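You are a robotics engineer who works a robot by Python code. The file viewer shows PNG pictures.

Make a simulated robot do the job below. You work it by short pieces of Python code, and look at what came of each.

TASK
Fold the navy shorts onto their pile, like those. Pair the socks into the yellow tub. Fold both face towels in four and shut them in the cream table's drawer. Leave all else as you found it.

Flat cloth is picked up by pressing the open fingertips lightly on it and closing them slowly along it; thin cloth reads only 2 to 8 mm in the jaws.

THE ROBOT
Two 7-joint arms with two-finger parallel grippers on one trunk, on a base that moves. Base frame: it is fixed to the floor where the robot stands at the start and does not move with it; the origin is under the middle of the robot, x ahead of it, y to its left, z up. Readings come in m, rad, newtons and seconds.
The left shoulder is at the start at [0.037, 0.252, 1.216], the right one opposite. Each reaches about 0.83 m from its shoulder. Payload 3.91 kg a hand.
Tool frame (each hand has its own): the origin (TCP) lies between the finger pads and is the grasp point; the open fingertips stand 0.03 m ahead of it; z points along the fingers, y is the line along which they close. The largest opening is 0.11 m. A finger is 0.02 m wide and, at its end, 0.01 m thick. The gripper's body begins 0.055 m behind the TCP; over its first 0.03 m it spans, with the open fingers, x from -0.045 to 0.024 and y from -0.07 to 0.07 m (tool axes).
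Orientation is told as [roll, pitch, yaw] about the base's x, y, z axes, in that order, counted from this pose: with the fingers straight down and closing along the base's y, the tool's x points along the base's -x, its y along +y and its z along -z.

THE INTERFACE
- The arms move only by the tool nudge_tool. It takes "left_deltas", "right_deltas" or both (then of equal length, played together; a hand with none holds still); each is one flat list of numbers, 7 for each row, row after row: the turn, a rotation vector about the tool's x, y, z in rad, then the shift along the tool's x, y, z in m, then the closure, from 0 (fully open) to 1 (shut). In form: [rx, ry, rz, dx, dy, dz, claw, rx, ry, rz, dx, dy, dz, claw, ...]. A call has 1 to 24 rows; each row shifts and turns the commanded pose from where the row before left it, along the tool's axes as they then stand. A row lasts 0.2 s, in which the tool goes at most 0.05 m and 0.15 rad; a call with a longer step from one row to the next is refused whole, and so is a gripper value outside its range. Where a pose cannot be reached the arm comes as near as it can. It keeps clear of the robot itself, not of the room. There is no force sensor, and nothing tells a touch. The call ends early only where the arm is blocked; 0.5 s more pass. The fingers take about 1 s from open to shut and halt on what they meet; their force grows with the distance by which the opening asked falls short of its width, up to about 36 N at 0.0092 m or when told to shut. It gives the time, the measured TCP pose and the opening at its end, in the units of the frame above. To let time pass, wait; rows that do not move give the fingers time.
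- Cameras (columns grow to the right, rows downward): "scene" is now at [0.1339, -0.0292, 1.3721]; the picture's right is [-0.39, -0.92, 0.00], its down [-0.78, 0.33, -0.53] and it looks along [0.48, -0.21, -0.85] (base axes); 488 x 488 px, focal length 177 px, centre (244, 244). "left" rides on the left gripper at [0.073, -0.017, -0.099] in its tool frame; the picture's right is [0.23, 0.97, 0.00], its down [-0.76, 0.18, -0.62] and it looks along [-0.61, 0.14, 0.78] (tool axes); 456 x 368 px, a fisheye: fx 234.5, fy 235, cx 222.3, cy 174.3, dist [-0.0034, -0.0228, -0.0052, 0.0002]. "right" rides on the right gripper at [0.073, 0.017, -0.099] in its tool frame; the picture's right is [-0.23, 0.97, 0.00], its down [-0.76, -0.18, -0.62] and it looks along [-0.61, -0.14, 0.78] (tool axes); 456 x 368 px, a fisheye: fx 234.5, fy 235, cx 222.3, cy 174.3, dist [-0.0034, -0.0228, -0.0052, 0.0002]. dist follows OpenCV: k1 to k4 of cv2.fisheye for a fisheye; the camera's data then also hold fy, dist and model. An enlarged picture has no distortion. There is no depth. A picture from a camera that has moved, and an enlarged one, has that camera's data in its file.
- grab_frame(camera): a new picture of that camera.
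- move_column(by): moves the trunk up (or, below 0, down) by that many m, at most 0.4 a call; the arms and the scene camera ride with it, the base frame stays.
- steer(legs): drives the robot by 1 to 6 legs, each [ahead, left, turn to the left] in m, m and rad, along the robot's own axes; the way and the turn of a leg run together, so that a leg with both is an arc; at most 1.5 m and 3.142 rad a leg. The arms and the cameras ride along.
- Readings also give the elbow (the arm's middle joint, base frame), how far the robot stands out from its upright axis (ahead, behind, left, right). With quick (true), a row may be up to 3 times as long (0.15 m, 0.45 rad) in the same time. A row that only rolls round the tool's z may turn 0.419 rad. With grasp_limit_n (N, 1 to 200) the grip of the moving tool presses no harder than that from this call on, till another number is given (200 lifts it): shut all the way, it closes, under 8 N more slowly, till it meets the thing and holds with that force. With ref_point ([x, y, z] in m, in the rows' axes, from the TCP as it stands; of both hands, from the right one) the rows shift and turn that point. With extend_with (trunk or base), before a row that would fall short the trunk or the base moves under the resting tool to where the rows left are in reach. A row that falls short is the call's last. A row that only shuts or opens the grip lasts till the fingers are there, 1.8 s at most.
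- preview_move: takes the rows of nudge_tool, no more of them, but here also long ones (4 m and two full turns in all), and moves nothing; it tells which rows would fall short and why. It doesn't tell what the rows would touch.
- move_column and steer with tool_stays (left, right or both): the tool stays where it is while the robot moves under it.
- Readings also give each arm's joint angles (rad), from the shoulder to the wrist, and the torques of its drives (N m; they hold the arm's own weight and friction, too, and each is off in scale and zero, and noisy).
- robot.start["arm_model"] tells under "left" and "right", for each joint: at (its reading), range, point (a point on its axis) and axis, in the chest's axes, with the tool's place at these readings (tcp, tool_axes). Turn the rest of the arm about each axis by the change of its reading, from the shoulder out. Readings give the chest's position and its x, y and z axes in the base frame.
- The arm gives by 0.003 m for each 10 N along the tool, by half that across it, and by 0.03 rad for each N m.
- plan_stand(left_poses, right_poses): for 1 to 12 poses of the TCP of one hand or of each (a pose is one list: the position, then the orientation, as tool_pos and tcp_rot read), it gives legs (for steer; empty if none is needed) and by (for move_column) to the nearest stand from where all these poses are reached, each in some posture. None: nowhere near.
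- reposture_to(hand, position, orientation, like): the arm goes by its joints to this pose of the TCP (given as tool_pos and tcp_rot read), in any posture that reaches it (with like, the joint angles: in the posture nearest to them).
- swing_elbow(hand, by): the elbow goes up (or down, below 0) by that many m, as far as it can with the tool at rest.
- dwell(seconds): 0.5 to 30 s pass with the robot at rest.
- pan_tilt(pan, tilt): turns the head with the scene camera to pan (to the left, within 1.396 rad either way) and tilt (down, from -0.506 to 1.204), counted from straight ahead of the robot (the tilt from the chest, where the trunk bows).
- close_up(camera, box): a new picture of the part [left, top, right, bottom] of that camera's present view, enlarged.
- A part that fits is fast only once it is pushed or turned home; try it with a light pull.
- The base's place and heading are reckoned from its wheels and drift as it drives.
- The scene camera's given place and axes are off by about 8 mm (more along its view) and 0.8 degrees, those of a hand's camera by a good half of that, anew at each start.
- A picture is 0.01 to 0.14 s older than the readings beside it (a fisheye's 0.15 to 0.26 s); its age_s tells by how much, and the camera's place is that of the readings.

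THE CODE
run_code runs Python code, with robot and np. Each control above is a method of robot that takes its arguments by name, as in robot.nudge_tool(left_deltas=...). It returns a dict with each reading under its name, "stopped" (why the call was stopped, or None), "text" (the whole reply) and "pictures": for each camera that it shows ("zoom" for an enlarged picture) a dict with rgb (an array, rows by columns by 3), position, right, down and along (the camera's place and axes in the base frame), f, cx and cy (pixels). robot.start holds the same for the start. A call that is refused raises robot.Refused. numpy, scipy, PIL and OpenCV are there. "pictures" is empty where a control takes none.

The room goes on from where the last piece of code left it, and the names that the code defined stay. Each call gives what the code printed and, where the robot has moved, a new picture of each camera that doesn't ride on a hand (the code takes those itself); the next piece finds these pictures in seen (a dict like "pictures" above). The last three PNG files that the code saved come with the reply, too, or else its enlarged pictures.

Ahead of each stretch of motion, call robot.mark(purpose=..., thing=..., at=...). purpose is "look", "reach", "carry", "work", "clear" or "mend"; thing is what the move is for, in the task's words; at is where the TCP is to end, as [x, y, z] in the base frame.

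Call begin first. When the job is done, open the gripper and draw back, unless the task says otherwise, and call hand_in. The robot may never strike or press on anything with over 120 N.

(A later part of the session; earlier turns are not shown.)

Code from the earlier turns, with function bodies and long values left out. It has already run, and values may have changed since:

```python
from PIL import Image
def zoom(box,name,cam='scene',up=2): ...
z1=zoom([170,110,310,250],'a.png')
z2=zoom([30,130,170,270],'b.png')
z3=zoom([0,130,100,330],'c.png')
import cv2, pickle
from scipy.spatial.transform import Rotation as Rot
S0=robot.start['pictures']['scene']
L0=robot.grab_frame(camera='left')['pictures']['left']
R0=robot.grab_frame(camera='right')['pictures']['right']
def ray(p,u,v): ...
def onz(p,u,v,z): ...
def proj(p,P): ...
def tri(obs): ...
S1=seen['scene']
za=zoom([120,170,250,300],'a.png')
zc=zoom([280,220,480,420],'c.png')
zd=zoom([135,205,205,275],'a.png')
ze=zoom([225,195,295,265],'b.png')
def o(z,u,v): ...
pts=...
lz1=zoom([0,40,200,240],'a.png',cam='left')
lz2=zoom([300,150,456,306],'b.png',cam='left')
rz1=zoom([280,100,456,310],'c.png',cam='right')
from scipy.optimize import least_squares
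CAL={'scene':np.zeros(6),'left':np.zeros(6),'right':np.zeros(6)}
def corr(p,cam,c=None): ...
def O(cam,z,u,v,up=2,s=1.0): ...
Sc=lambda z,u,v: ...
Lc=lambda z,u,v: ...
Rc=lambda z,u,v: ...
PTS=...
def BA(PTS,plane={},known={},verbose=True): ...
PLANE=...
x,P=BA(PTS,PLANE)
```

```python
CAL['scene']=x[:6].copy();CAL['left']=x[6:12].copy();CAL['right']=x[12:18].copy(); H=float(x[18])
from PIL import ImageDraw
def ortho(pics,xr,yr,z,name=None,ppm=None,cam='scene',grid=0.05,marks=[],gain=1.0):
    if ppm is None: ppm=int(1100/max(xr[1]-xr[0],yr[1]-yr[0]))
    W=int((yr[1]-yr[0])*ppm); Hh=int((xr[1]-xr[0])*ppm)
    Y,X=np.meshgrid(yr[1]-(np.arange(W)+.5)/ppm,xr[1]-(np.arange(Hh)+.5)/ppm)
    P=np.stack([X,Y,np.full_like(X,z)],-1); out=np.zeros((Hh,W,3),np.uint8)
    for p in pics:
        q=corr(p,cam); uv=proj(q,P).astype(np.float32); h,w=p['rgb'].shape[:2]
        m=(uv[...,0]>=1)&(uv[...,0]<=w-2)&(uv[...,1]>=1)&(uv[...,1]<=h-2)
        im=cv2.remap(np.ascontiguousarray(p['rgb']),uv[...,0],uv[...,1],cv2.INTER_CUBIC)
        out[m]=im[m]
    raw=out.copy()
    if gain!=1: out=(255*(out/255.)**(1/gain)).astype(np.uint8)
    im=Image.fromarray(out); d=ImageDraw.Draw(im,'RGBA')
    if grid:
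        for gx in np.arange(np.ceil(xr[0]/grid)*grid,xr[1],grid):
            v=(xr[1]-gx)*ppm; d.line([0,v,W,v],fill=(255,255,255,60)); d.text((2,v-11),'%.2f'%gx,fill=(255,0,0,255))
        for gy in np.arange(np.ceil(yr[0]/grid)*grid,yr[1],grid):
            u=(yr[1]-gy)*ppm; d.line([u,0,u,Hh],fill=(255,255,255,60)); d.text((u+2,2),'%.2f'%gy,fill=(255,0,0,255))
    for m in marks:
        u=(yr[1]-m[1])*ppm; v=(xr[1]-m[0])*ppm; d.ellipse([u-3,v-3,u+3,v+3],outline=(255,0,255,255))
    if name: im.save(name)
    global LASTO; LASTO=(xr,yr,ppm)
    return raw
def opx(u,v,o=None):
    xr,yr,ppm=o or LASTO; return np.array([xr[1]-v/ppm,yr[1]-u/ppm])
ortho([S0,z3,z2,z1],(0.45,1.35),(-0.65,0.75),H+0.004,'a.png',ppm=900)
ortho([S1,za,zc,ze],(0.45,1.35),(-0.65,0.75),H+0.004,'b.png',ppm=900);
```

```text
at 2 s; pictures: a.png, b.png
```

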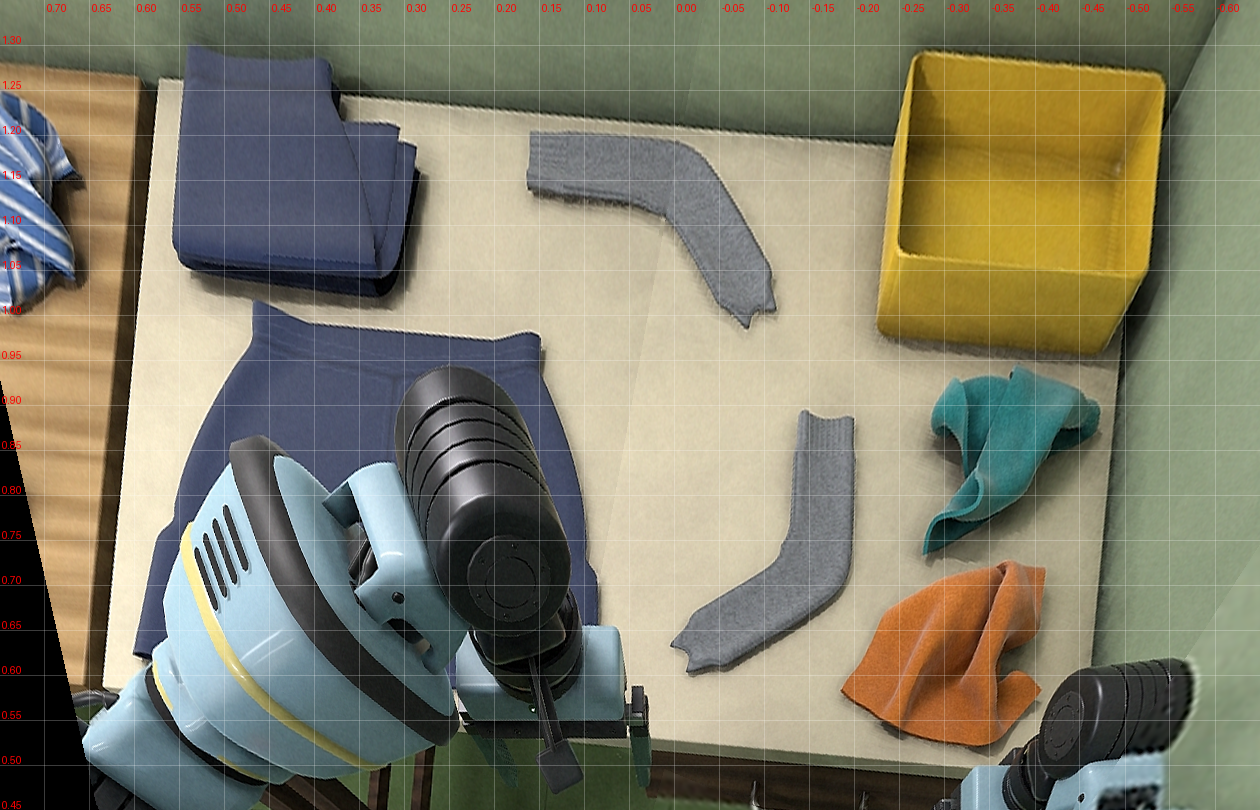

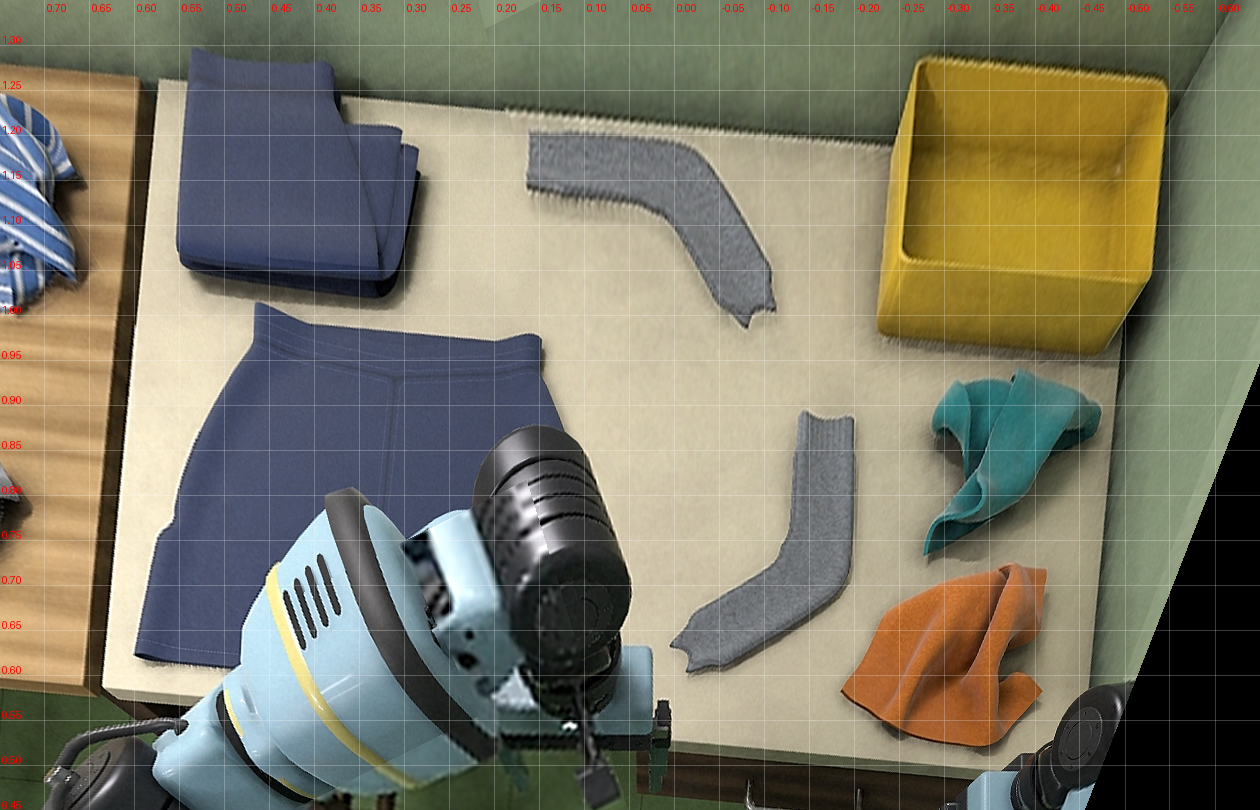

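```python
import time
zp=zoom([236,205,286,255],'a.png')
zs=zoom([60,250,220,410],'b.png')
for nm,L,R in [('pile',[[1.2,0.55,1.0,0,0,0],[1.05,0.55,0.86,0,0,0]],[[1.2,0.3,1.0,0,0,0],[1.05,0.3,0.86,0,0,0]]),
   ('pile tilt',[[1.2,0.55,1.0,0,-0.7,0],[1.05,0.55,0.86,0,-0.7,0]],[[1.2,0.3,1.0,0,-0.7,0],[1.05,0.3,0.86,0,-0.7,0]]),
   ('fold',[[0.63,0.58,0.815,0,0,0],[0.58,0.1,0.815,0,0,0]],[[0.98,0.46,0.815,0,0,0],[0.96,0.16,0.815,0,0,0]])]:
    r=robot.plan_stand(left_poses=L,right_poses=R); print(nm,r['text'])
for u,v in [(402,95),(409,165),(345,62),(388,42),(362,113)]: print(onz(corr(L0,'left'),u,v,0.0).round(2),onz(corr(L0,'left'),u,v,0.45).round(2))
lz3=zoom([280,0,456,200],'c.png',cam='left')
```

```text
pile legs: None
by: None
pile tilt legs: [[0.525, 0.3, 0.0], [0.0, 0.0, 0.262]]
by: 0.0
fold legs: None
by: None
[0.37 1.11 0.  ] [0.36 0.65 0.45]
[0.77 1.53 0.  ] [0.58 0.89 0.45]
[0.37 0.67 0.  ] [0.36 0.41 0.45]
[0.15 0.87 0.  ] [0.24 0.52 0.45]
[0.58 0.89 0.  ] [0.48 0.53 0.45]
at 2 s; pictures: scene, a.png, b.png, c.png
```

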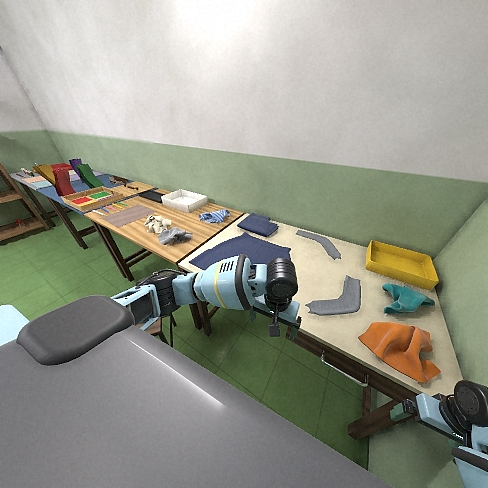

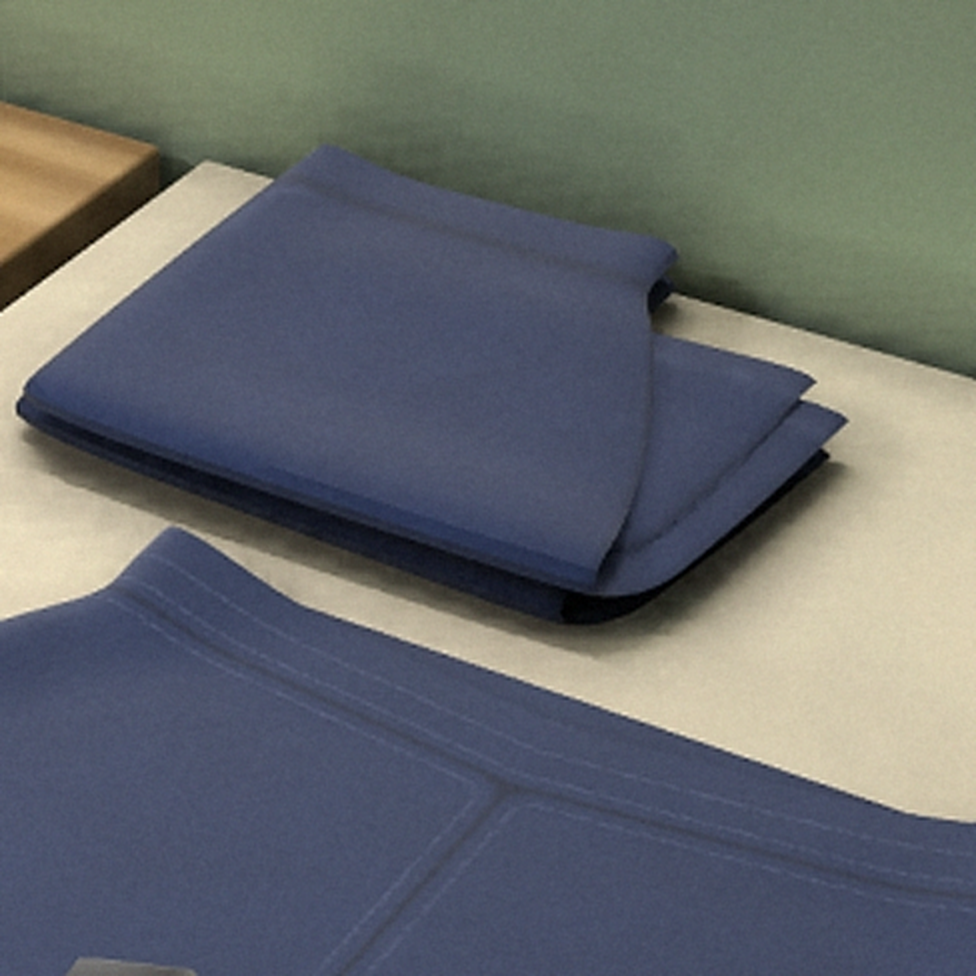

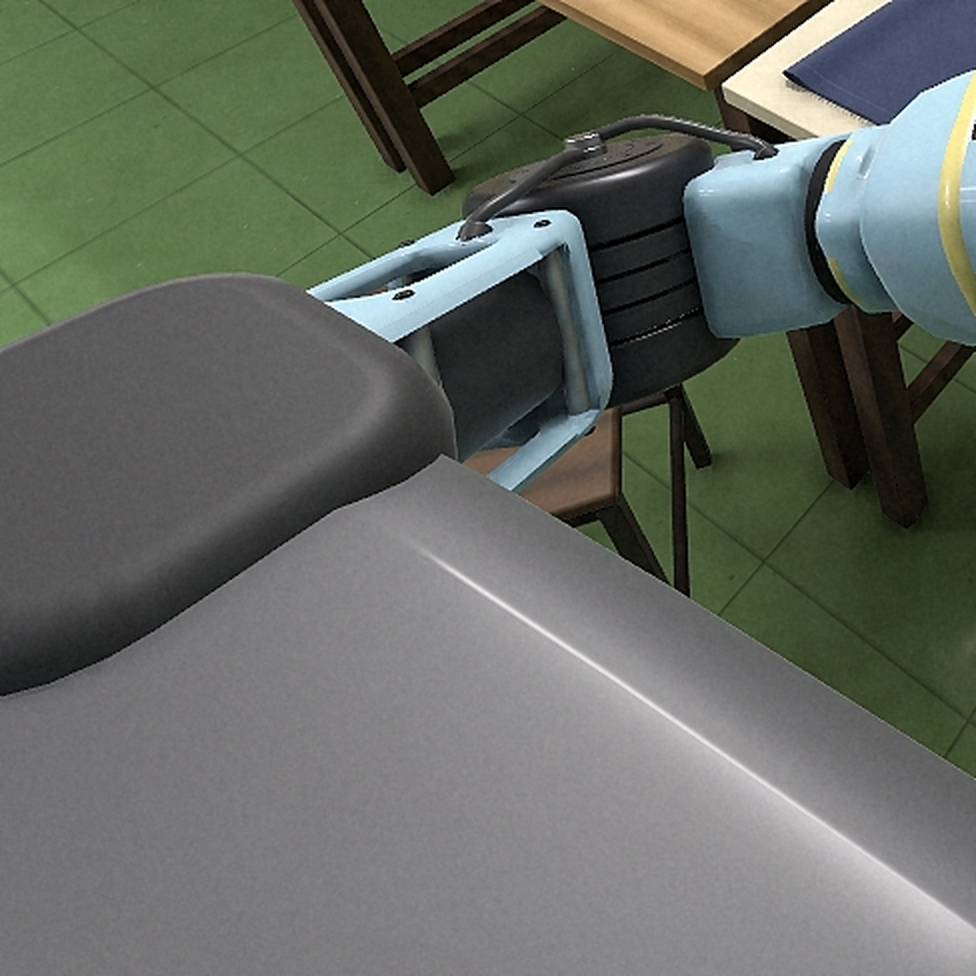

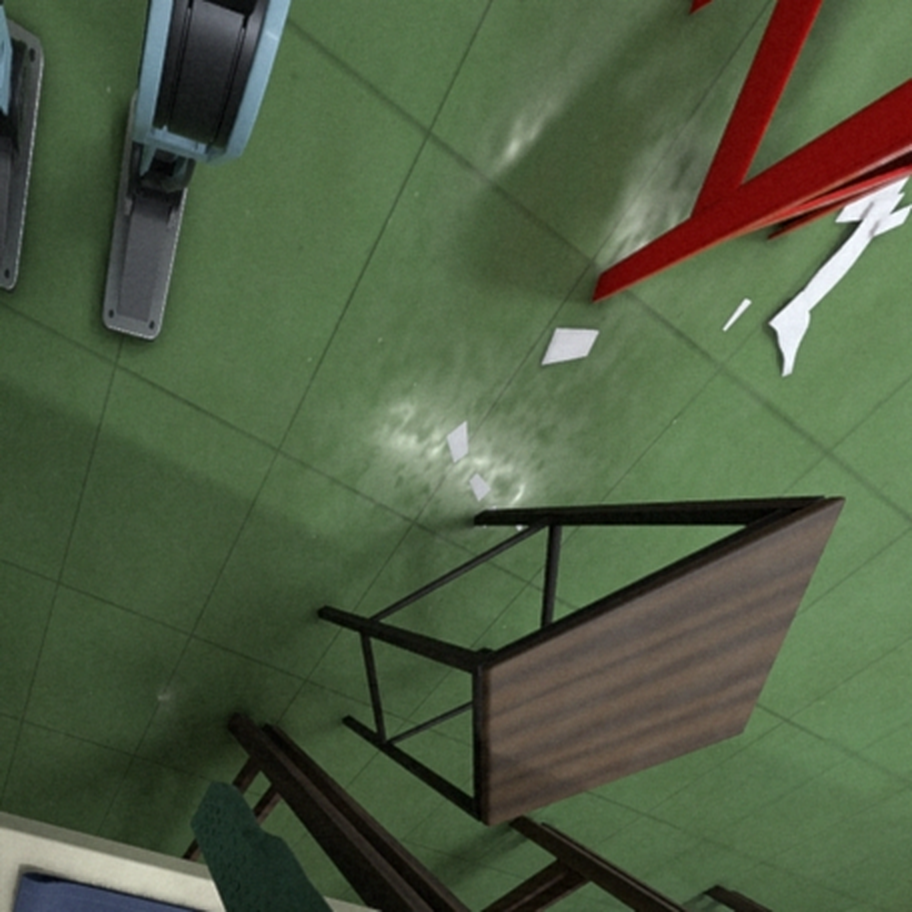

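```python
AM=robot.start['arm_model']
RZ=np.diag([-1.,1,-1])
def Rrpy(rpy): return Rot.from_euler('xyz',rpy).as_matrix()@RZ
def rpyR(R): return Rot.from_matrix(R@RZ).as_euler('xyz')
def rv(a):
    a=np.asarray(a,float); return cv2.Rodrigues(a)[0]
def Rz(a): return rv([0,0,a])
def fk(hand,q):
    m=AM[hand]; R=np.eye(3); t=np.zeros(3); pts=[]; axs=[]
    for i in range(7):
        p=np.array(m['point'][i]); a=np.array(m['axis'][i]); a=a/np.linalg.norm(a)
        pts.append(R@p+t); axs.append(R@a)
        Ri=rv(a*(q[i]-m['at'][i])); t=R@(p-Ri@p)+t; R=R@Ri
    return R@np.array(m['tcp'])+t, R@np.array(m['tool_axes']).T, np.array(pts), np.array(axs)
def ik(hand,p,R,q0,it=60,qref=None):
    q=np.array(q0,float); rg=np.array(AM[hand]['range']); lo=rg[:,0]+.03; hi=rg[:,1]-.03
    for k in range(it):
        t,Rt,pts,axs=fk(hand,q)
        e=np.concatenate([p-t,0.3*cv2.Rodrigues(R@Rt.T)[0].ravel()])
        if np.linalg.norm(e)<4e-4 and k>3: break
        J=np.vstack([np.cross(axs,t-pts).T,0.3*axs.T])
        w=np.ones(7)
        for _ in range(2):
            Jw=J*w; Ji=Jw.T@np.linalg.inv(Jw@Jw.T+4e-4*np.eye(6)); dq=w*(Ji@e)
            if qref is not None and k<it-15: dq+=w*((np.eye(7)-Ji@Jw)@(0.1*(qref-q)))
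            blk=((q<=lo+1e-6)&(dq<0))|((q>=hi-1e-6)&(dq>0))
            if not blk.any(): break
            w[blk]=0
        dq*=min(1,0.4/max(np.abs(dq).max(),1e-9)); q=np.clip(q+dq,lo,hi)
    return q,float(np.linalg.norm(e))
ST=dict(robot.start)
def chest(s=None):
    s=s or ST; return np.array(s['chest position']),np.array(s['chest axes']).T
cp,cR=chest()
for h in('left','right'):
    t,Rt,pts,_=fk(h,ST[h+'_joint angles']); print(cp+cR@t,rpyR(cR@Rt),cp+cR@pts[3])
print('hemR',onz(corr(lz1,'left'),352,390,H+.006))
print('toe',onz(corr(lz3,'left'),65,168,0.02),'knee',[onz(corr(lz3,'left'),100,78,z).round(3) for z in (.3,.4,.5)])
print('red',onz(corr(lz3,'left'),298,150,0))
for z in (0.8,0.7,0.6,0.5,0.4,0.3):
    out=[]
    for xx in (0.6,0.65,0.7,0.75,0.8,0.85,0.9):
        r=robot.plan_stand(right_poses=[[xx,-0.25,z,0,0,0]]); out.append((xx,r['legs'],r['by']))
    print(z,out)
```

```text
[0.42322287 0.08861822 0.91795884] [0.00555012 0.00206711 0.00511268] [0.29816566 0.36104061 1.03908667]
[ 0.40836016 -0.33064536  0.79121658] [-0.00018735  0.00254258  0.00270442] [ 0.11022333 -0.35569273  0.90701586]
hemR [0.57127261 0.08469803 0.79180482]
toe [0.09908426 0.11617129 0.02      ] knee [array([0.049, 0.135, 0.3  ]), array([0.092, 0.126, 0.4  ]), array([0.135, 0.118, 0.5  ])]
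red [-0.11267736  0.82826849  0.        ]
0.8 [(0.6, [], -0.2), (0.65, [[0.15, 0.0, 0.0]], 0.0), (0.7, [[0.15, 0.0, 0.0]], -0.1), (0.75, [[0.15, 0.0, 0.0]], -0.2), (0.8, [[0.3, 0.0, 0.0]], 0.0), (0.85, [[0.3, 0.0, 0.0]], -0.1), (0.9, [[0.3, 0.0, 0.0]], -0.2)]
0.7 [(0.6, [[0.075, 0.0, 0.0]], -0.1), (0.65, [[0.075, 0.0, 0.0]], -0.2), (0.7, [[0.075, 0.0, 0.0]], -0.3), (0.75, [[0.225, 0.0, 0.0]], -0.1), (0.8, [[0.225, 0.0, 0.0]], -0.2), (0.85, [[0.225, 0.0, 0.0]], -0.3), (0.9, [[0.375, 0.0, 0.0]], -0.1)]
0.6 [(0.6, [], -0.3), (0.65, [], -0.4), (0.7, [[0.15, 0.0, 0.0]], -0.2), (0.75, [[0.15, 0.0, 0.0]], -0.3), (0.8, [[0.15, 0.0, 0.0]], -0.4), (0.85, [[0.3, 0.0, 0.0]], -0.2), (0.9, [[0.3, 0.0, 0.0]], -0.3)]
0.5 [(0.6, [], -0.4), (0.65, [[0.075, 0.0, 0.0]], -0.3), (0.7, [[0.075, 0.0, 0.0]], -0.4), (0.75, [[0.15, 0.0, 0.0]], -0.4), (0.8, [[0.225, 0.0, 0.0]], -0.3), (0.85, [[0.225, 0.0, 0.0]], -0.4), (0.9, [[0.375, 0.075, 0.0]], -0.3)]
0.4 [(0.6, [], -0.4), (0.65, [[0.075, 0.0, 0.0]], -0.4), (0.7, [[0.15, 0.0, 0.0]], -0.4), (0.75, [[0.15, 0.0, 0.0]], -0.4), (0.8, [[0.225, 0.0, 0.0]], -0.4), (0.85, [[0.375, 0.075, 0.0]], -0.3), (0.9, [[0.3, 0.0, 0.0], [0.0, 0.0, 0.524]], -0.3)]
0.3 [(0.6, [[0.075, 0.0, 0.0]], -0.4), (0.65, [[0.15, 0.0, 0.0]], -0.4), (0.7, [[0.15, 0.0, 0.0]], -0.4), (0.75, [[0.225, 0.0, 0.0]], -0.4), (0.8, [[0.15, -0.075, 0.0], [0.0, 0.0, 0.524]], -0.4), (0.85, [[0.3, -0.075, 0.0], [0.0, 0.0, 0.524]], -0.3), (0.9, [[0.225, -0.075, 0.0], [0.0, 0.0, 1.047]], -0.4)]
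at 2 s; pictures: scene
```

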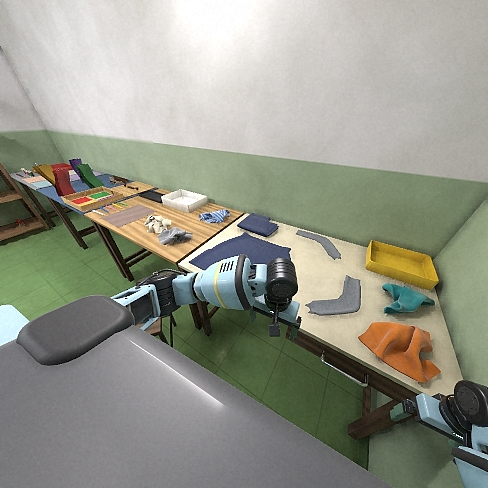

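```python
rng=np.random.default_rng(0)
def seeds(hand,n=6):
    rg=np.array(AM[hand]['range']); 
    return [np.array(AM[hand]['at']),np.array([0.8,0.5,-0.5,1.2,0.5,-1.2,0.5])]+[rg[:,0]+(rg[:,1]-rg[:,0])*(0.2+0.6*rng.random(7)) for _ in range(n)]
def reach(hand,p,R,cp,cR,n=3):
    for s in seeds(hand,n):
        q,e=ik(hand,cR.T@(np.array(p)-cp),cR.T@R,s)
        if e<2e-3: return q
    return None
for dz,pit,dx in [(0,0.298,0),(-0.1,0.4,0.02),(-0.2,0.5,0.03)]:
    c2=cp+[dx,0,dz]; R2=rv([0,pit,0])
    for tilt in (0,0.4,0.8,1.2):
        ok=[xx for xx in np.arange(0.15,0.92,0.03) if reach('right',[xx,-0.2,0.815],Rrpy([0,-tilt,0]),c2,R2,1) is not None]
        print(dz,tilt,round(min(ok),2),round(max(ok),2))
def prev(**k):
    r=robot.preview_move(**k); print(r['text']); return r
prev(right_deltas=[0,0,0,-0.15,0,-0.03,0, 0,0,0,-0.03,0,0,0, 0,0,0,-0.03,0,0,0, 0,0,0,-0.03,0,0,0, 0,0,0,-0.03,0,0,0, 0,0,0,-0.03,0,0,0]);
```

```text
0 0 0.21 0.63
0 0.4 0.24 0.69
0 0.8 0.15 0.75
0 1.2 0.15 0.75
-0.1 0 0.3 0.66
-0.1 0.4 0.36 0.75
-0.1 0.8 0.39 0.81
-0.1 1.2 0.36 0.81
-0.2 0 0.33 0.69
-0.2 0.4 0.42 0.78
-0.2 0.8 0.48 0.84
-0.2 1.2 0.48 0.87
right hand would fall short: row 4, 5, 6 (row 4: the arm is stretched; short by 0.008 m and 0.0 rad; the last pose is in reach with the trunk moved by -0.15 m; with extend_with the robot looks for a place from which the rows are in reach)
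at 2 s; pictures: scene
```

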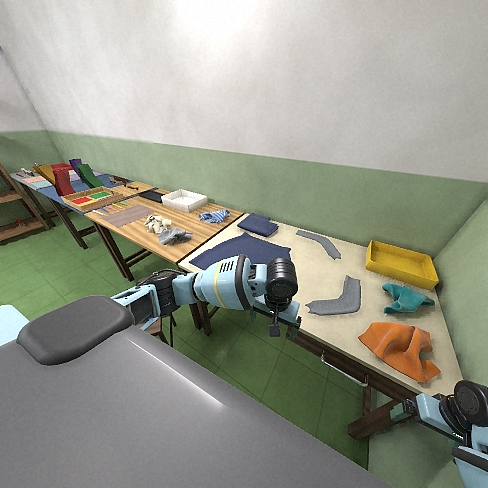

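```python
def segd(a,b,c,d):
    s=np.linspace(0,1,8)[:,None]; A=a+(b-a)*s; B=c+(d-c)*s
    return np.min(np.linalg.norm(A[:,None]-B[None],axis=2))
def caps(hand,q):
    t,R,pts,_=fk(hand,q); z=R[:,2]; y=R[:,1]
    return [(pts[1],pts[3],.06),(pts[3],pts[5],.06),(pts[5],t-0.08*z,.045),(t-.07*z-.05*y,t-.07*z+.05*y,.035),(t-0.1*z,t-0.1*z+0.075*R[:,0],.02),(t-.05*z,t+.03*z,.02)]
def armclear(ql,qr):
    return min(segd(a,b,c,d)-r1-r2 for a,b,r1 in caps('left',ql) for c,d,r2 in caps('right',qr))
def margin(hand,q):
    rg=np.array(AM[hand]['range']); return float(np.min(np.minimum(q-rg[:,0],rg[:,1]-q)))
TH=-0.092; TO=np.array([0.595,0.341])-0.033*np.array([np.cos(TH),np.sin(TH)])
def uv(u,v,z=0): 
    p=TO+Rz(TH)[:2,:2]@np.array([u,v]); return np.array([p[0],p[1],z])
QN=np.array([0.7,0.5,-0.4,1.4,0.4,-1.4,0.3])
def evalstand(bu,bv,th,Ls,Rs,col=0):
    b=uv(bu,bv); Rb=Rz(TH+th); c=b+Rb@(cp+[0.2*-col,0,col]); Rc_=Rb@rv([0,0.298-col,0])
    res={}
    for h,ps in(('left',Ls),('right',Rs)):
        q=QN.copy(); qs=[]; em=0
        for p,R in ps:
            q,e=ik(h,Rc_.T@(p-c),Rc_.T@R,q,it=40,qref=QN); qs.append(q); em=max(em,e)
        res[h]=(qs,em)
    return max(res['left'][1],res['right'][1]),min(armclear(a,b_) for a,b_ in zip(res['left'][0],res['right'][0])),min(margin(h,q) for h in res for q in res[h][0]),res
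def TR(roll=0,pitch=0,yaw=0): return Rz(TH)@Rrpy([roll,pitch,yaw])
zt=H+0.03
out=[]
t0=time.time()
for th in (0.35,0.55,0.75,0.95):
  for bu in (-0.2,-0.26):
    for bv in (-0.15,-0.25,-0.35,-0.45):
        Ls=[(uv(.07,.22,zt),TR()),(uv(.07,0,zt+.2),TR(.3)),(uv(.07,-.24,zt),TR(.6,-0.2))]
        Rs=[(uv(.39,.13,zt),TR(0,-.35)),(uv(.39,0,zt+.13),TR(.3,-.3)),(uv(.39,-.15,zt),TR(.6,-.2))]
        e,c,m,res=evalstand(bu,bv,th,Ls,Rs,-0.05)
        print(th,bu,bv,round(res['left'][1],3),round(res['right'][1],3),round(c,3),round(m,2))
print(time.time()-t0)
```

```text
0.35 -0.2 -0.15 0.081 0.017 0.037 0.03
0.35 -0.2 -0.25 0.007 0.09 0.007 0.03
0.35 -0.2 -0.35 0.0 0.175 0.057 0.03
0.35 -0.2 -0.45 0.0 0.264 0.053 0.03
0.35 -0.26 -0.15 0.081 0.09 0.028 0.03
0.35 -0.26 -0.25 0.004 0.116 -0.035 0.03
0.35 -0.26 -0.35 0.0 0.247 0.036 0.03
0.35 -0.26 -0.45 0.0 0.367 0.044 0.03
0.55 -0.2 -0.15 0.11 0.0 0.027 0.03
0.55 -0.2 -0.25 0.04 0.151 0.058 0.03
0.55 -0.2 -0.35 0.0 0.151 0.064 0.03
0.55 -0.2 -0.45 0.0 0.27 0.082 0.03
0.55 -0.26 -0.15 0.125 0.006 0.04 0.03
0.55 -0.26 -0.25 0.043 0.106 0.046 0.03
0.55 -0.26 -0.35 0.0 0.171 0.007 0.03
0.55 -0.26 -0.45 0.0 0.271 0.06 0.03
0.75 -0.2 -0.15 0.099 0.0 0.032 0.03
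0.75 -0.2 -0.25 0.066 0.001 0.045 0.03
0.75 -0.2 -0.35 0.0 0.152 0.069 0.03
0.75 -0.2 -0.45 0.0 0.168 0.084 0.03
0.75 -0.26 -0.15 0.146 0.0 0.038 0.03
0.75 -0.26 -0.25 0.072 0.142 0.054 0.03
0.75 -0.26 -0.35 0.007 0.111 0.051 0.03
0.75 -0.26 -0.45 0.29 0.189 0.042 0.03
0.95 -0.2 -0.15 0.153 0.0 0.055 0.03
0.95 -0.2 -0.25 0.052 0.0 0.018 0.03
0.95 -0.2 -0.35 0.022 0.189 0.082 0.03
0.95 -0.2 -0.45 0.339 0.142 0.102 0.03
0.95 -0.26 -0.15 0.183 0.0 0.057 0.03
0.95 -0.26 -0.25 0.107 0.0 0.051 0.03
0.95 -0.26 -0.35 0.407 0.146 0.147 0.03
0.95 -0.26 -0.45 0.331 0.143 0.147 0.03
1.4338185787200928
at 2 s; pictures: none, as the robot has not moved
```

```python
lz4=zoom([60,0,400,60],'a.png',cam='left')
rz4=zoom([250,0,456,100],'b.png',cam='right')
for z in (lz4,rz4): print({k:v for k,v in z.items() if k!='rgb'},z['rgb'].shape)
```

```text
{'position': array([0.3509, 0.0698, 1.0157]), 'right': array([-0.2342,  0.9722,  0.0056]), 'down': array([0.7625, 0.1802, 0.6214]), 'along': array([ 0.6031,  0.1498, -0.7835]), 'f': 171.3, 'cx': 206.2, 'cy': 367.2, 'age_s': 0.18} (456, 456, 3)
{'position': array([ 0.3353, -0.3128,  0.8905]), 'right': array([2.238e-01, 9.746e-01, 5.000e-04]), 'down': array([ 0.7625, -0.1755,  0.6228]), 'along': array([ 0.607 , -0.139 , -0.7824]), 'f': 225.5, 'cx': -27.8, 'cy': 483.5, 'age_s': 0.225} (456, 456, 3)
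at 2 s; pictures: a.png, b.png
```

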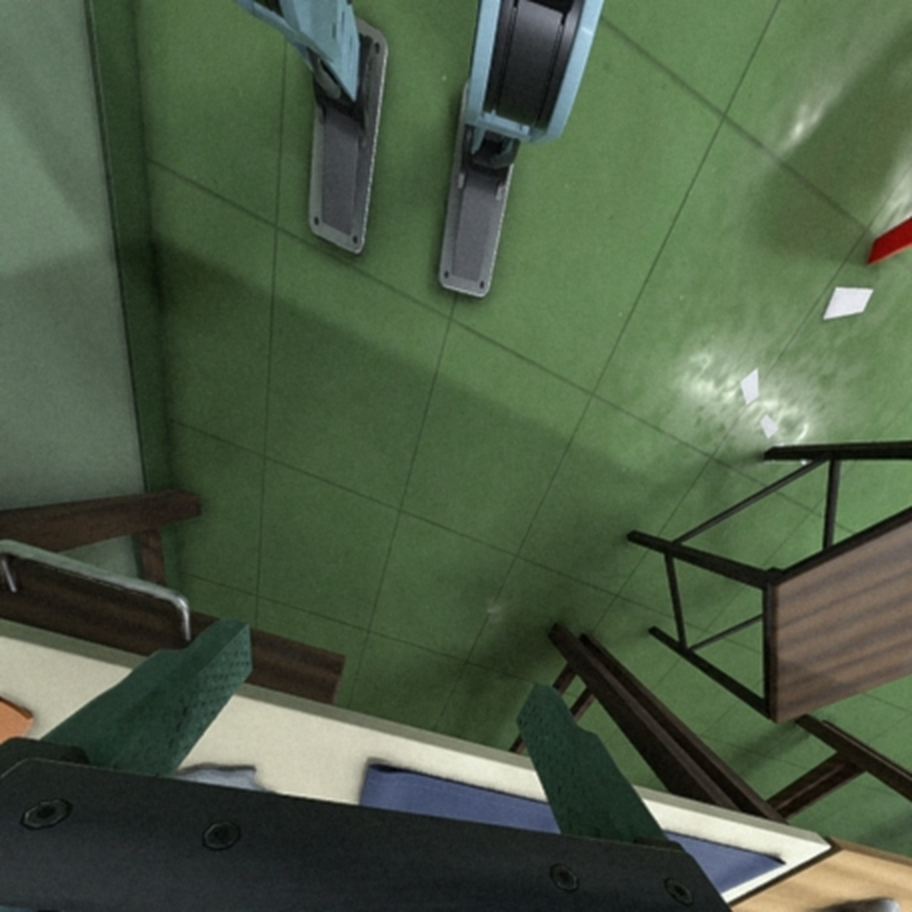

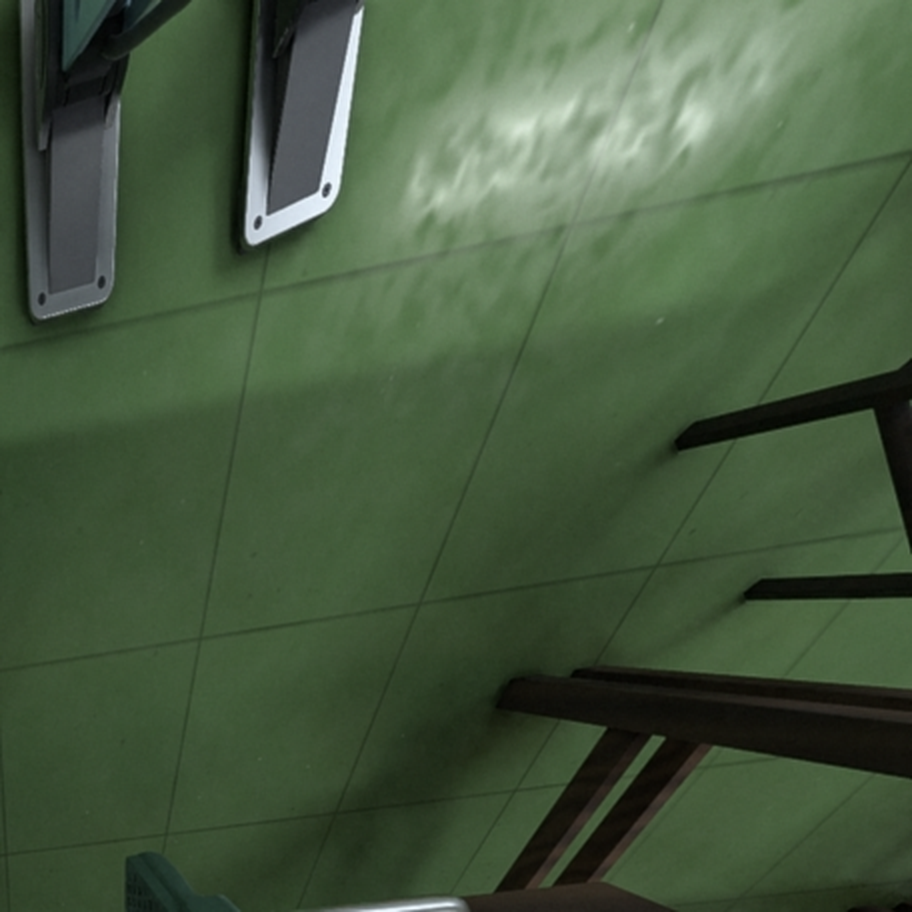

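```python
print(proj(corr(R0,'right'),np.array([[1.03,0.33,0.8],[1.22,0.3,0.8],[1.05,0.55,0.82]])))
rz5=zoom([432,268,456,300],'a.png',cam='right')
print({k:v for k,v in rz5.items() if k!='rgb'})
zq=zoom([256,218,282,244],'b.png',up=1)
im=zq['rgb'].astype(float)/255
Image.fromarray((np.clip(im*1.6,0,1)**0.6*255).astype(np.uint8)).resize((976,976),Image.LANCZOS).save('b.png')
```

```text
[[450.49652999 279.93356155]
 [423.67855155 304.05404267]
 [474.77186785 262.92073377]]
{'position': array([ 0.3353, -0.3128,  0.8905]), 'right': array([2.238e-01, 9.746e-01, 5.000e-04]), 'down': array([ 0.7625, -0.1755,  0.6228]), 'along': array([ 0.607 , -0.139 , -0.7824]), 'f': 305.5, 'cx': -199.3, 'cy': -199.3, 'age_s': 0.225}
at 2 s; pictures: a.png, b.png
```

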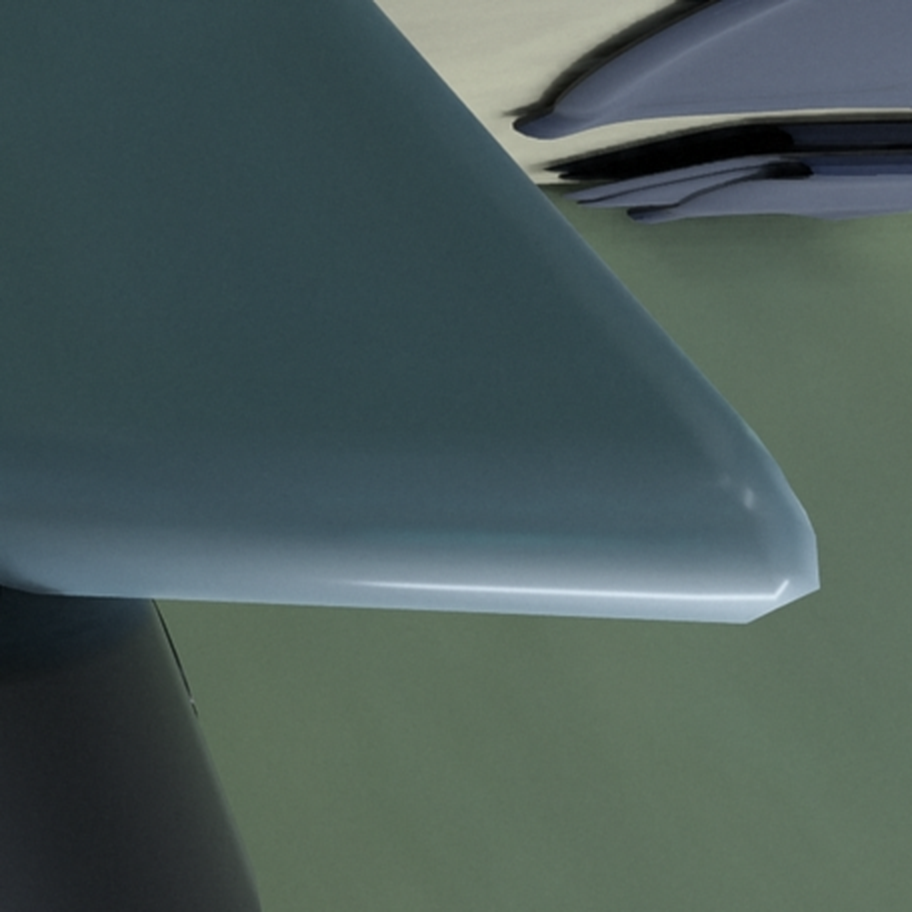

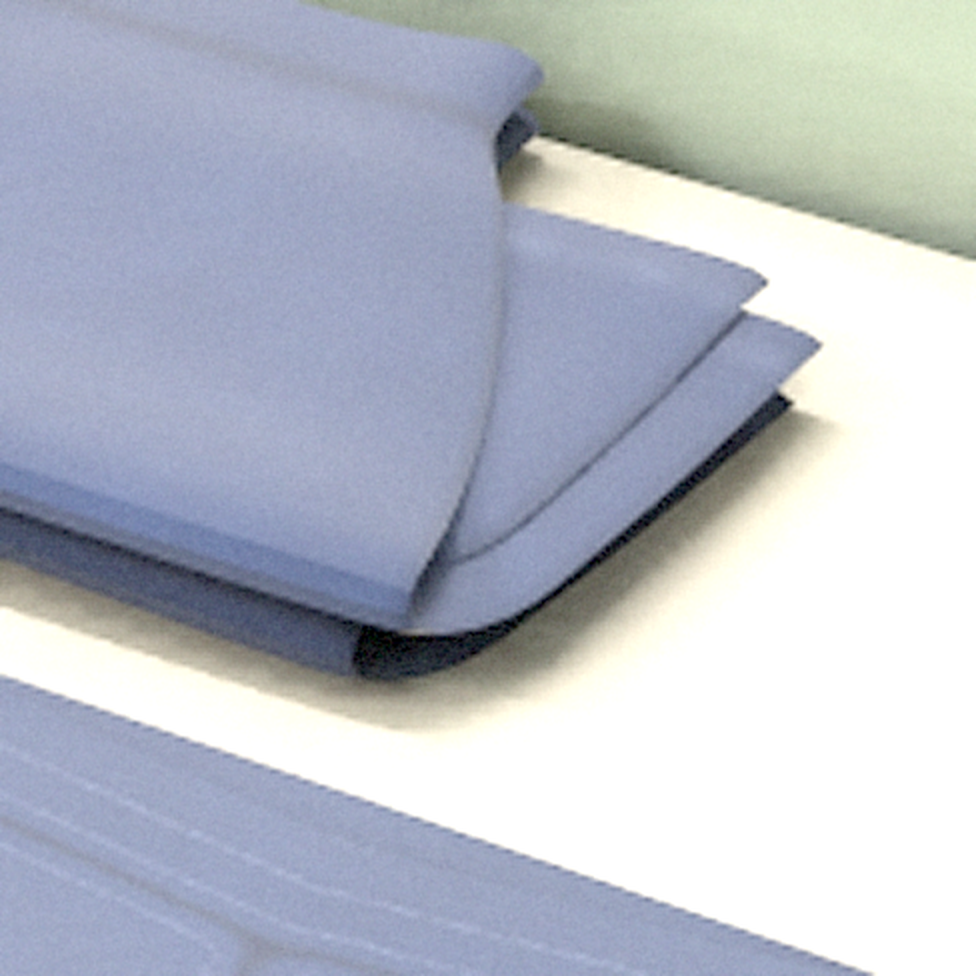

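```python
def chestclear(hand,q):
    m=1
    for a,b,r in caps(hand,q)[1:]:
        P=a+(b-a)*np.linspace(0,1,6)[:,None]
        d=np.maximum(np.abs(P-np.array([0,0,-0.15]))-np.array([0.135,0.16,0.22]),0)
        m=min(m,np.linalg.norm(d,axis=1).min()-r)
    return m
SEEDS=[np.array(s) for s in ([0.7,0.5,-0.4,1.4,0.4,-1.4,0.3],[1.2,0.45,-1.1,1.8,1.0,-1.8,1.2],[1.2,1.0,-1.2,1.2,1.2,-1.4,0.5],[0.44,0.32,0,1.8,.3,-1.9,.1],[1.3,0.2,-0.8,0.9,0.8,-1.4,0.8])]
def chestat(b,hd,col=0):
    Rb=Rz(hd); return np.array([b[0],b[1],0])+Rb@(np.array([0.02,0,1.2218])+[0.2*-col,0,col]),Rb@rv([0,0.298-col,0])
def bestik(h,p,R,c,Rc_):
    best=None
    for s in SEEDS:
        q,e=ik(h,Rc_.T@(p-c),Rc_.T@R,s,it=45,qref=s)
        sc=-e*50+min(margin(h,q),0.3)+min(chestclear(h,q),0.04)*5
        if best is None or sc>best[0]: best=(sc,q,e)
    return best[1],best[2]
def evalposes(bu,bv,th,Ls,Rs,col=0):
    c,Rc_=chestat(uv(bu,bv),TH+th,col); o=[]
    for (pl,Rl),(pr,Rr) in zip(Ls,Rs):
        ql,el=bestik('left',pl,Rl,c,Rc_); qr,er=bestik('right',pr,Rr,c,Rc_)
        o.append('e%.3f/%.3f m%.2f/%.2f el%.1f/%.1f ch%.2f/%.2f aa%.2f'%(el,er,margin('left',ql),margin('right',qr),ql[3],qr[3],chestclear('left',ql),chestclear('right',qr),armclear(ql,qr)))
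    return ' | '.join(o)
dv=0.22
for th in (0.2,0.45,0.7):
  for bu in (-0.17,-0.22):
    for bv in (-0.05,-0.13,-0.21):
        Ls=[(uv(.085,.21,zt),TR(0,-0.1)),(uv(.085,-.235+dv,zt),TR(.55,-0.2))]
        Rs=[(uv(.385,.125,zt),TR(0,-.25)),(uv(.385,-.15+dv,zt),TR(.55,-.25))]
        print(th,bu,bv,evalposes(bu,bv,th,Ls,Rs,0))
```

```text
0.2 -0.17 -0.05 e0.000/0.000 m0.24/0.15 el2.3/0.6 ch0.13/0.14 aa0.15 | e0.000/0.000 m0.03/0.32 el1.7/1.2 ch0.06/0.10 aa-0.01
0.2 -0.17 -0.13 e0.000/0.043 m0.28/0.03 el2.2/0.5 ch0.17/0.12 aa0.15 | e0.000/0.000 m0.03/0.37 el1.9/0.9 ch0.07/0.14 aa0.07
0.2 -0.17 -0.21 e0.000/0.110 m0.39/0.03 el2.1/0.5 ch0.22/0.12 aa0.18 | e0.000/0.005 m0.03/0.03 el2.1/0.3 ch0.09/0.12 aa0.07
0.2 -0.22 -0.05 e0.000/0.017 m0.39/0.03 el2.1/0.3 ch0.16/0.12 aa0.13 | e0.000/0.000 m0.03/0.52 el1.6/1.0 ch0.10/0.17 aa0.04
0.2 -0.22 -0.13 e0.000/0.067 m0.43/0.03 el2.1/0.4 ch0.20/0.12 aa0.14 | e0.000/0.000 m0.03/0.24 el1.8/0.5 ch0.12/0.14 aa0.04
0.2 -0.22 -0.21 e0.000/0.125 m0.34/0.03 el2.0/0.5 ch0.22/0.12 aa0.17 | e0.000/0.048 m0.03/0.03 el2.0/0.1 ch0.13/0.13 aa0.06
0.45 -0.17 -0.05 e0.000/0.000 m0.43/0.48 el2.1/1.1 ch0.15/0.16 aa0.16 | e0.000/0.000 m0.03/0.53 el1.6/1.6 ch0.02/0.11 aa0.01
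0.45 -0.17 -0.13 e0.000/0.000 m0.48/0.26 el2.0/0.6 ch0.18/0.15 aa0.16 | e0.000/0.000 m0.03/0.39 el1.8/1.3 ch0.06/0.10 aa0.03
0.45 -0.17 -0.21 e0.000/0.041 m0.59/0.03 el1.9/0.3 ch0.23/0.12 aa0.15 | e0.000/0.000 m0.03/0.42 el1.9/1.0 ch0.09/0.14 aa0.09
0.45 -0.22 -0.05 e0.000/0.000 m0.45/0.51 el1.9/0.9 ch0.17/0.17 aa0.16 | e0.000/0.000 m0.07/0.53 el1.4/1.4 ch0.07/0.13 aa-0.01
0.45 -0.22 -0.13 e0.000/0.015 m0.53/0.03 el1.9/0.1 ch0.20/0.13 aa0.14 | e0.000/0.000 m0.05/0.60 el1.6/1.1 ch0.10/0.17 aa0.07
0.45 -0.22 -0.21 e0.000/0.081 m0.67/0.18 el1.8/0.5 ch0.24/0.14 aa0.15 | e0.000/0.000 m0.03/0.42 el1.8/0.7 ch0.13/0.16 aa0.08
0.7 -0.17 -0.05 e0.000/0.000 m0.44/0.46 el1.9/1.5 ch0.15/0.22 aa0.16 | e0.002/0.000 m0.03/0.72 el1.5/1.8 ch-0.06/0.25 aa0.11
0.7 -0.17 -0.13 e0.000/0.000 m0.55/0.45 el1.8/1.1 ch0.19/0.18 aa0.16 | e0.000/0.000 m0.05/0.59 el1.7/1.6 ch0.03/0.12 aa0.05
0.7 -0.17 -0.21 e0.000/0.000 m0.62/0.37 el1.7/0.6 ch0.22/0.16 aa0.16 | e0.000/0.000 m0.06/0.46 el1.8/1.4 ch0.08/0.11 aa0.07
0.7 -0.22 -0.05 e0.000/0.000 m0.36/0.53 el1.7/1.3 ch0.15/0.23 aa0.16 | e0.020/0.000 m0.03/0.42 el1.4/1.6 ch0.02/0.08 aa-0.05
0.7 -0.22 -0.13 e0.000/0.000 m0.57/0.32 el1.6/0.9 ch0.20/0.14 aa0.14 | e0.000/0.000 m0.11/0.62 el1.5/1.4 ch0.07/0.14 aa0.03
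0.7 -0.22 -0.21 e0.000/0.015 m0.48/0.03 el1.5/0.1 ch0.20/0.15 aa0.15 | e0.000/0.000 m0.13/0.49 el1.6/1.2 ch0.12/0.14 aa0.05
at 2 s; pictures: none, as the robot has not moved
```

```python
dv=0.24
for col in (0,-0.06):
 for th in (0.5,0.6):
  for bu,bv in ((-0.22,-0.09),(-0.22,-0.13),(-0.25,-0.11)):
        Ls=[(uv(.085,.21,zt),TR(0,-0.05)),(uv(.085,-.235+dv,zt),TR(.5,-0.3))]
        Rs=[(uv(.38,.125,zt),TR(0,-.25)),(uv(.38,-.15+dv,zt),TR(.5,-.25))]
        print(col,th,bu,bv,evalposes(bu,bv,th,Ls,Rs,col))
c,Rc_=chestat(uv(-.22,-.11),TH+.55)
print(bestik('left',*Ls[0],c,Rc_),bestik('left',*Ls[1],c,Rc_),bestik('right',*Rs[0],c,Rc_),bestik('right',*Rs[1],c,Rc_),sep='\n')
```

```text
0 0.5 -0.22 -0.09 e0.000/0.000 m0.45/0.46 el1.8/0.8 ch0.19/0.17 aa0.15 | e0.000/0.000 m0.09/0.47 el1.6/1.3 ch0.07/0.12 aa0.03
0 0.5 -0.22 -0.13 e0.000/0.001 m0.49/0.16 el1.8/0.2 ch0.20/0.14 aa0.13 | e0.000/0.000 m0.06/0.61 el1.7/1.1 ch0.09/0.17 aa0.09
0 0.5 -0.25 -0.11 e0.000/0.005 m0.48/0.15 el1.7/0.2 ch0.20/0.15 aa0.13 | e0.000/0.000 m0.09/0.64 el1.6/1.0 ch0.11/0.18 aa0.07
0 0.6 -0.22 -0.09 e0.000/0.000 m0.50/0.54 el1.7/1.0 ch0.19/0.18 aa0.15 | e0.000/0.000 m0.11/0.56 el1.6/1.4 ch0.06/0.13 aa0.03
0 0.6 -0.22 -0.13 e0.000/0.000 m0.53/0.31 el1.7/0.7 ch0.20/0.15 aa0.14 | e0.000/0.000 m0.09/0.49 el1.7/1.3 ch0.08/0.13 aa0.04
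0 0.6 -0.25 -0.11 e0.000/0.000 m0.53/0.52 el1.6/0.7 ch0.20/0.18 aa0.15 | e0.000/0.000 m0.14/0.53 el1.5/1.2 ch0.10/0.14 aa0.03
-0.06 0.5 -0.22 -0.09 e0.000/0.000 m0.30/0.42 el2.0/1.0 ch0.18/0.18 aa0.15 | e0.000/0.000 m0.03/0.48 el1.8/1.5 ch0.05/0.14 aa0.03
-0.06 0.5 -0.22 -0.13 e0.000/0.000 m0.34/0.39 el1.9/0.8 ch0.20/0.17 aa0.15 | e0.000/0.000 m0.03/0.41 el1.9/1.3 ch0.07/0.14 aa0.05
-0.06 0.5 -0.25 -0.11 e0.000/0.000 m0.33/0.44 el1.8/0.7 ch0.20/0.17 aa0.15 | e0.000/0.000 m0.05/0.45 el1.7/1.3 ch0.09/0.15 aa0.03
-0.06 0.6 -0.22 -0.09 e0.000/0.000 m0.30/0.36 el1.9/1.2 ch0.18/0.19 aa0.15 | e0.000/0.000 m0.03/0.54 el1.7/1.6 ch0.04/0.15 aa0.03
-0.06 0.6 -0.22 -0.13 e0.000/0.000 m0.34/0.42 el1.8/1.0 ch0.20/0.18 aa0.15 | e0.000/0.000 m0.04/0.51 el1.8/1.5 ch0.06/0.14 aa0.05
-0.06 0.6 -0.25 -0.11 e0.000/0.000 m0.39/0.46 el1.7/1.0 ch0.20/0.19 aa0.15 | e0.000/0.000 m0.08/0.55 el1.7/1.4 ch0.07/0.16 aa0.03
(array([ 1.14242853,  0.5103248 , -1.28461504,  1.76014981,  0.9135368 ,
       -1.54043533,  0.60401817]), 0.0001289930958574946)
(array([ 1.22606003, -0.1120157 , -1.80265346,  1.65538213,  0.51560851,
       -1.91870543,  1.33548373]), 0.0003093652828281806)
(array([ 1.17273393, -0.10191601, -0.50450316,  0.74934116,  0.11286254,
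       -1.44078496,  0.9760059 ]), 4.1073917199905806e-05)
(array([ 0.83684986,  0.07837064, -0.28512278,  1.26904172,  0.40289848,
       -1.24751163,  0.72558932]), 0.0001021307529841268)
at 2 s; pictures: none, as the robot has not moved
```

```python
from scipy.spatial.transform import Slerp
from scipy.interpolate import PchipInterpolator, CubicSpline
GR={'left':0.0,'right':0.0}
def upd(r):
    for k,v in r.items():
        if k not in('pictures',): ST[k]=v
    return r
def pose(h): return np.array(ST[h+'_tool_pos']),Rrpy(ST[h+'_tcp_rot'])
def clo(w): return float(np.clip(1-w/0.11,0,1))
def show(r=None):
    s=ST
    print('t',s['time'],'stop',s['stopped'],'base',s['robot x, y, heading'],'chest',s['chest position'])
    for h in('left','right'): print(' ',h,s[h+'_tool_pos'],s[h+'_tcp_rot'],'w',s[h+'_grip_width'],'q',s[h+'_joint angles'],'tq',s[h+'_joint torques'])
def rows_from(h,traj,start=None):
    p,R=start or pose(h); rows=[]
    for p2,R2,g in traj:
        rows+=list(Rot.from_matrix(R.T@R2).as_rotvec())+list(R.T@(p2-p))+[float(np.clip(g,0,1))]; p,R=p2,R2
    return [float(a) for a in rows]
def plan(left=None,right=None,v=0.04,w=0.12,ease=True,nmin=1,start={}):
    """waypoints (p,R,g) per hand, equal counts; None keeps the value before"""
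    W={}
    for h,wp in(('left',left),('right',right)):
        if wp is None: continue
        p,R=start.get(h) or pose(h); L=[(p,R,GR[h])]
        for a in wp:
            a=list(a)+[None]*(3-len(a)); L.append(tuple(L[-1][i] if a[i] is None else (np.array(a[i],float) if i<2 else a[i]) for i in range(3)))
        W[h]=L
    n=len(next(iter(W.values()))); T=[0]
    for i in range(1,n):
        T.append(T[-1]+max([0.3]+[max(np.linalg.norm(L[i][0]-L[i-1][0])/v,Rot.from_matrix(L[i-1][1].T@L[i][1]).magnitude()/w) for L in W.values()]))
    T=np.array(T); N=max(nmin,int(np.ceil(T[-1]+(1.2 if ease and T[-1]>1.5 else 0))))
    while True:
        wt=np.ones(N)
        if ease and N>=3: wt[0]=.55; wt[-1]=.4
        if ease and N>=6: wt[-2]=.75
        ts=np.minimum(np.cumsum(wt)/wt.sum()*T[-1],T[-1]); out={}; ok=True
        for h,L in W.items():
            P=np.array([a[0] for a in L])
            P=PchipInterpolator(T,P)(ts) if n>2 else P[0]+(P[1]-P[0])*(ts/T[-1])[:,None]
            Rs=Slerp(T,Rot.from_matrix([a[1] for a in L]))(ts).as_matrix(); G=np.interp(ts,T,[a[2] for a in L])
            out[h]=list(zip(P,Rs,G)); rw=np.array(rows_from(h,out[h],L[0][:2])).reshape(-1,7)
            if np.linalg.norm(rw[:,3:6],axis=1).max()>0.0495 or np.linalg.norm(rw[:,:3],axis=1).max()>0.148: ok=False
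        if ok: return out
        N+=1
CMD={}
def play(tr,dry=False,quiet=False,start={},**kw):
    N=len(next(iter(tr.values())))
    rows={h:rows_from(h,t,start.get(h)) for h,t in tr.items()}
    if dry:
        k=int(np.ceil(N/24))
        if k>1: rows={h:rows_from(h,t[::-1][::k][::-1],start.get(h)) for h,t in tr.items()}
        r=robot.preview_move(**{h+'_deltas':v for h,v in rows.items()}); print(N,'rows:',r['text']); return r
    nch=int(np.ceil(N/24)); sz=int(np.ceil(N/nch))
    for i in range(0,N,sz):
        r=upd(robot.nudge_tool(**{h+'_deltas':v[7*i:7*(i+sz)] for h,v in rows.items()},**kw))
        for h,t in tr.items(): GR[h]=float(t[min(i+sz,N)-1][2])
        if r['stopped']: print('STOPPED',r['stopped']); break
    for h,t in tr.items():
        CMD[h]=(t[-1][0],t[-1][1]); p,R=pose(h)
        if not quiet: print(h,'err mm',((p-t[-1][0])*1000).round(1),'rot',round(Rot.from_matrix(R.T@t[-1][1]).magnitude(),3),'w',ST[h+'_grip_width'])
    return r
def go(left=None,right=None,dry=False,v=0.04,w=0.12,ease=True,nmin=1,start={},**kw):
    return play(plan(left,right,v,w,ease,nmin,start),dry=dry,start=start,**kw)
def leg_to(x,y,hd):
    bx,by,bh=ST['robot x, y, heading']; d=Rz(-bh)[:2,:2]@np.array([x-bx,y-by]); t=hd-bh
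    if abs(t)>1e-4:
        V=np.array([[np.sin(t),-(1-np.cos(t))],[1-np.cos(t),np.sin(t)]])/t; d=np.linalg.solve(V,d)
    return [float(d[0]),float(d[1]),float(t)]
robot.mark(purpose='reach',thing='the navy shorts',at=[0.44,-0.30,0.96])
go(right=[([0.415,-0.32,0.87],),([0.44,-0.30,0.96],Rrpy([0,-0.15,-0.15]))]); show()
b=uv(-.22,-.11); lg=leg_to(b[0],b[1],TH+.55); print(b,lg)
robot.mark(purpose='reach',thing='the navy shorts',at=[0.67,0.52,0.918])
r=upd(robot.steer(legs=[lg])); show(); print(r['stands out'])
```

```text
STOPPED stopped in row 3 (right hand): the arm was blocked; the commanded pose is now the measured one
right err mm [ -28.1  -19.2 -126.2] rot 0.212 w 0.11
t 2.6 stop stopped in row 3 (right hand): the arm was blocked; the commanded pose is now the measured one base [-0.0026, -0.0018, 0.001] chest [0.0175, 0.001, 1.222]
  left [0.423, 0.0891, 0.9172] [0.006, 0.004, 0.007] w 0.11 q [1.232, 0.414, -1.129, 1.847, 1.04, -1.85, 1.232] tq [16.27, -0.76, 5.78, 1.9, 0.03, -0.21, 0.12]
  right [0.4119, -0.3192, 0.8338] [0.012, 0.0, -0.002] w 0.11 q [0.492, 0.377, -0.094, 1.876, 0.445, -2.007, 0.222] tq [11.11, 11.77, 4.37, 7.09, 0.12, -0.03, -0.01]
[0.33296421 0.25470837 0.        ] [0.3884909138088602, 0.17496363527220568, 0.4570000000000001]
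t 5.0 stop None base [0.3417, 0.2537, 0.433] chest [0.3532, 0.2582, 1.2219]
  left [0.684, 0.5093, 0.9172] [0.003, 0.005, 0.441] w 0.11 q [1.234, 0.414, -1.129, 1.845, 1.042, -1.85, 1.232] tq [15.72, -0.92, 5.4, 2.05, 0.06, -0.17, 0.07]
  right [0.8459, 0.1332, 0.8335] [0.009, 0.002, 0.434] w 0.11 q [0.494, 0.379, -0.094, 1.873, 0.443, -2.009, 0.222] tq [10.06, 7.49, 4.15, 7.07, 0.01, 0.06, -0.05]
[0.47, 0.28, 0.43, 0.44]
at 5 s; pictures: scene
```

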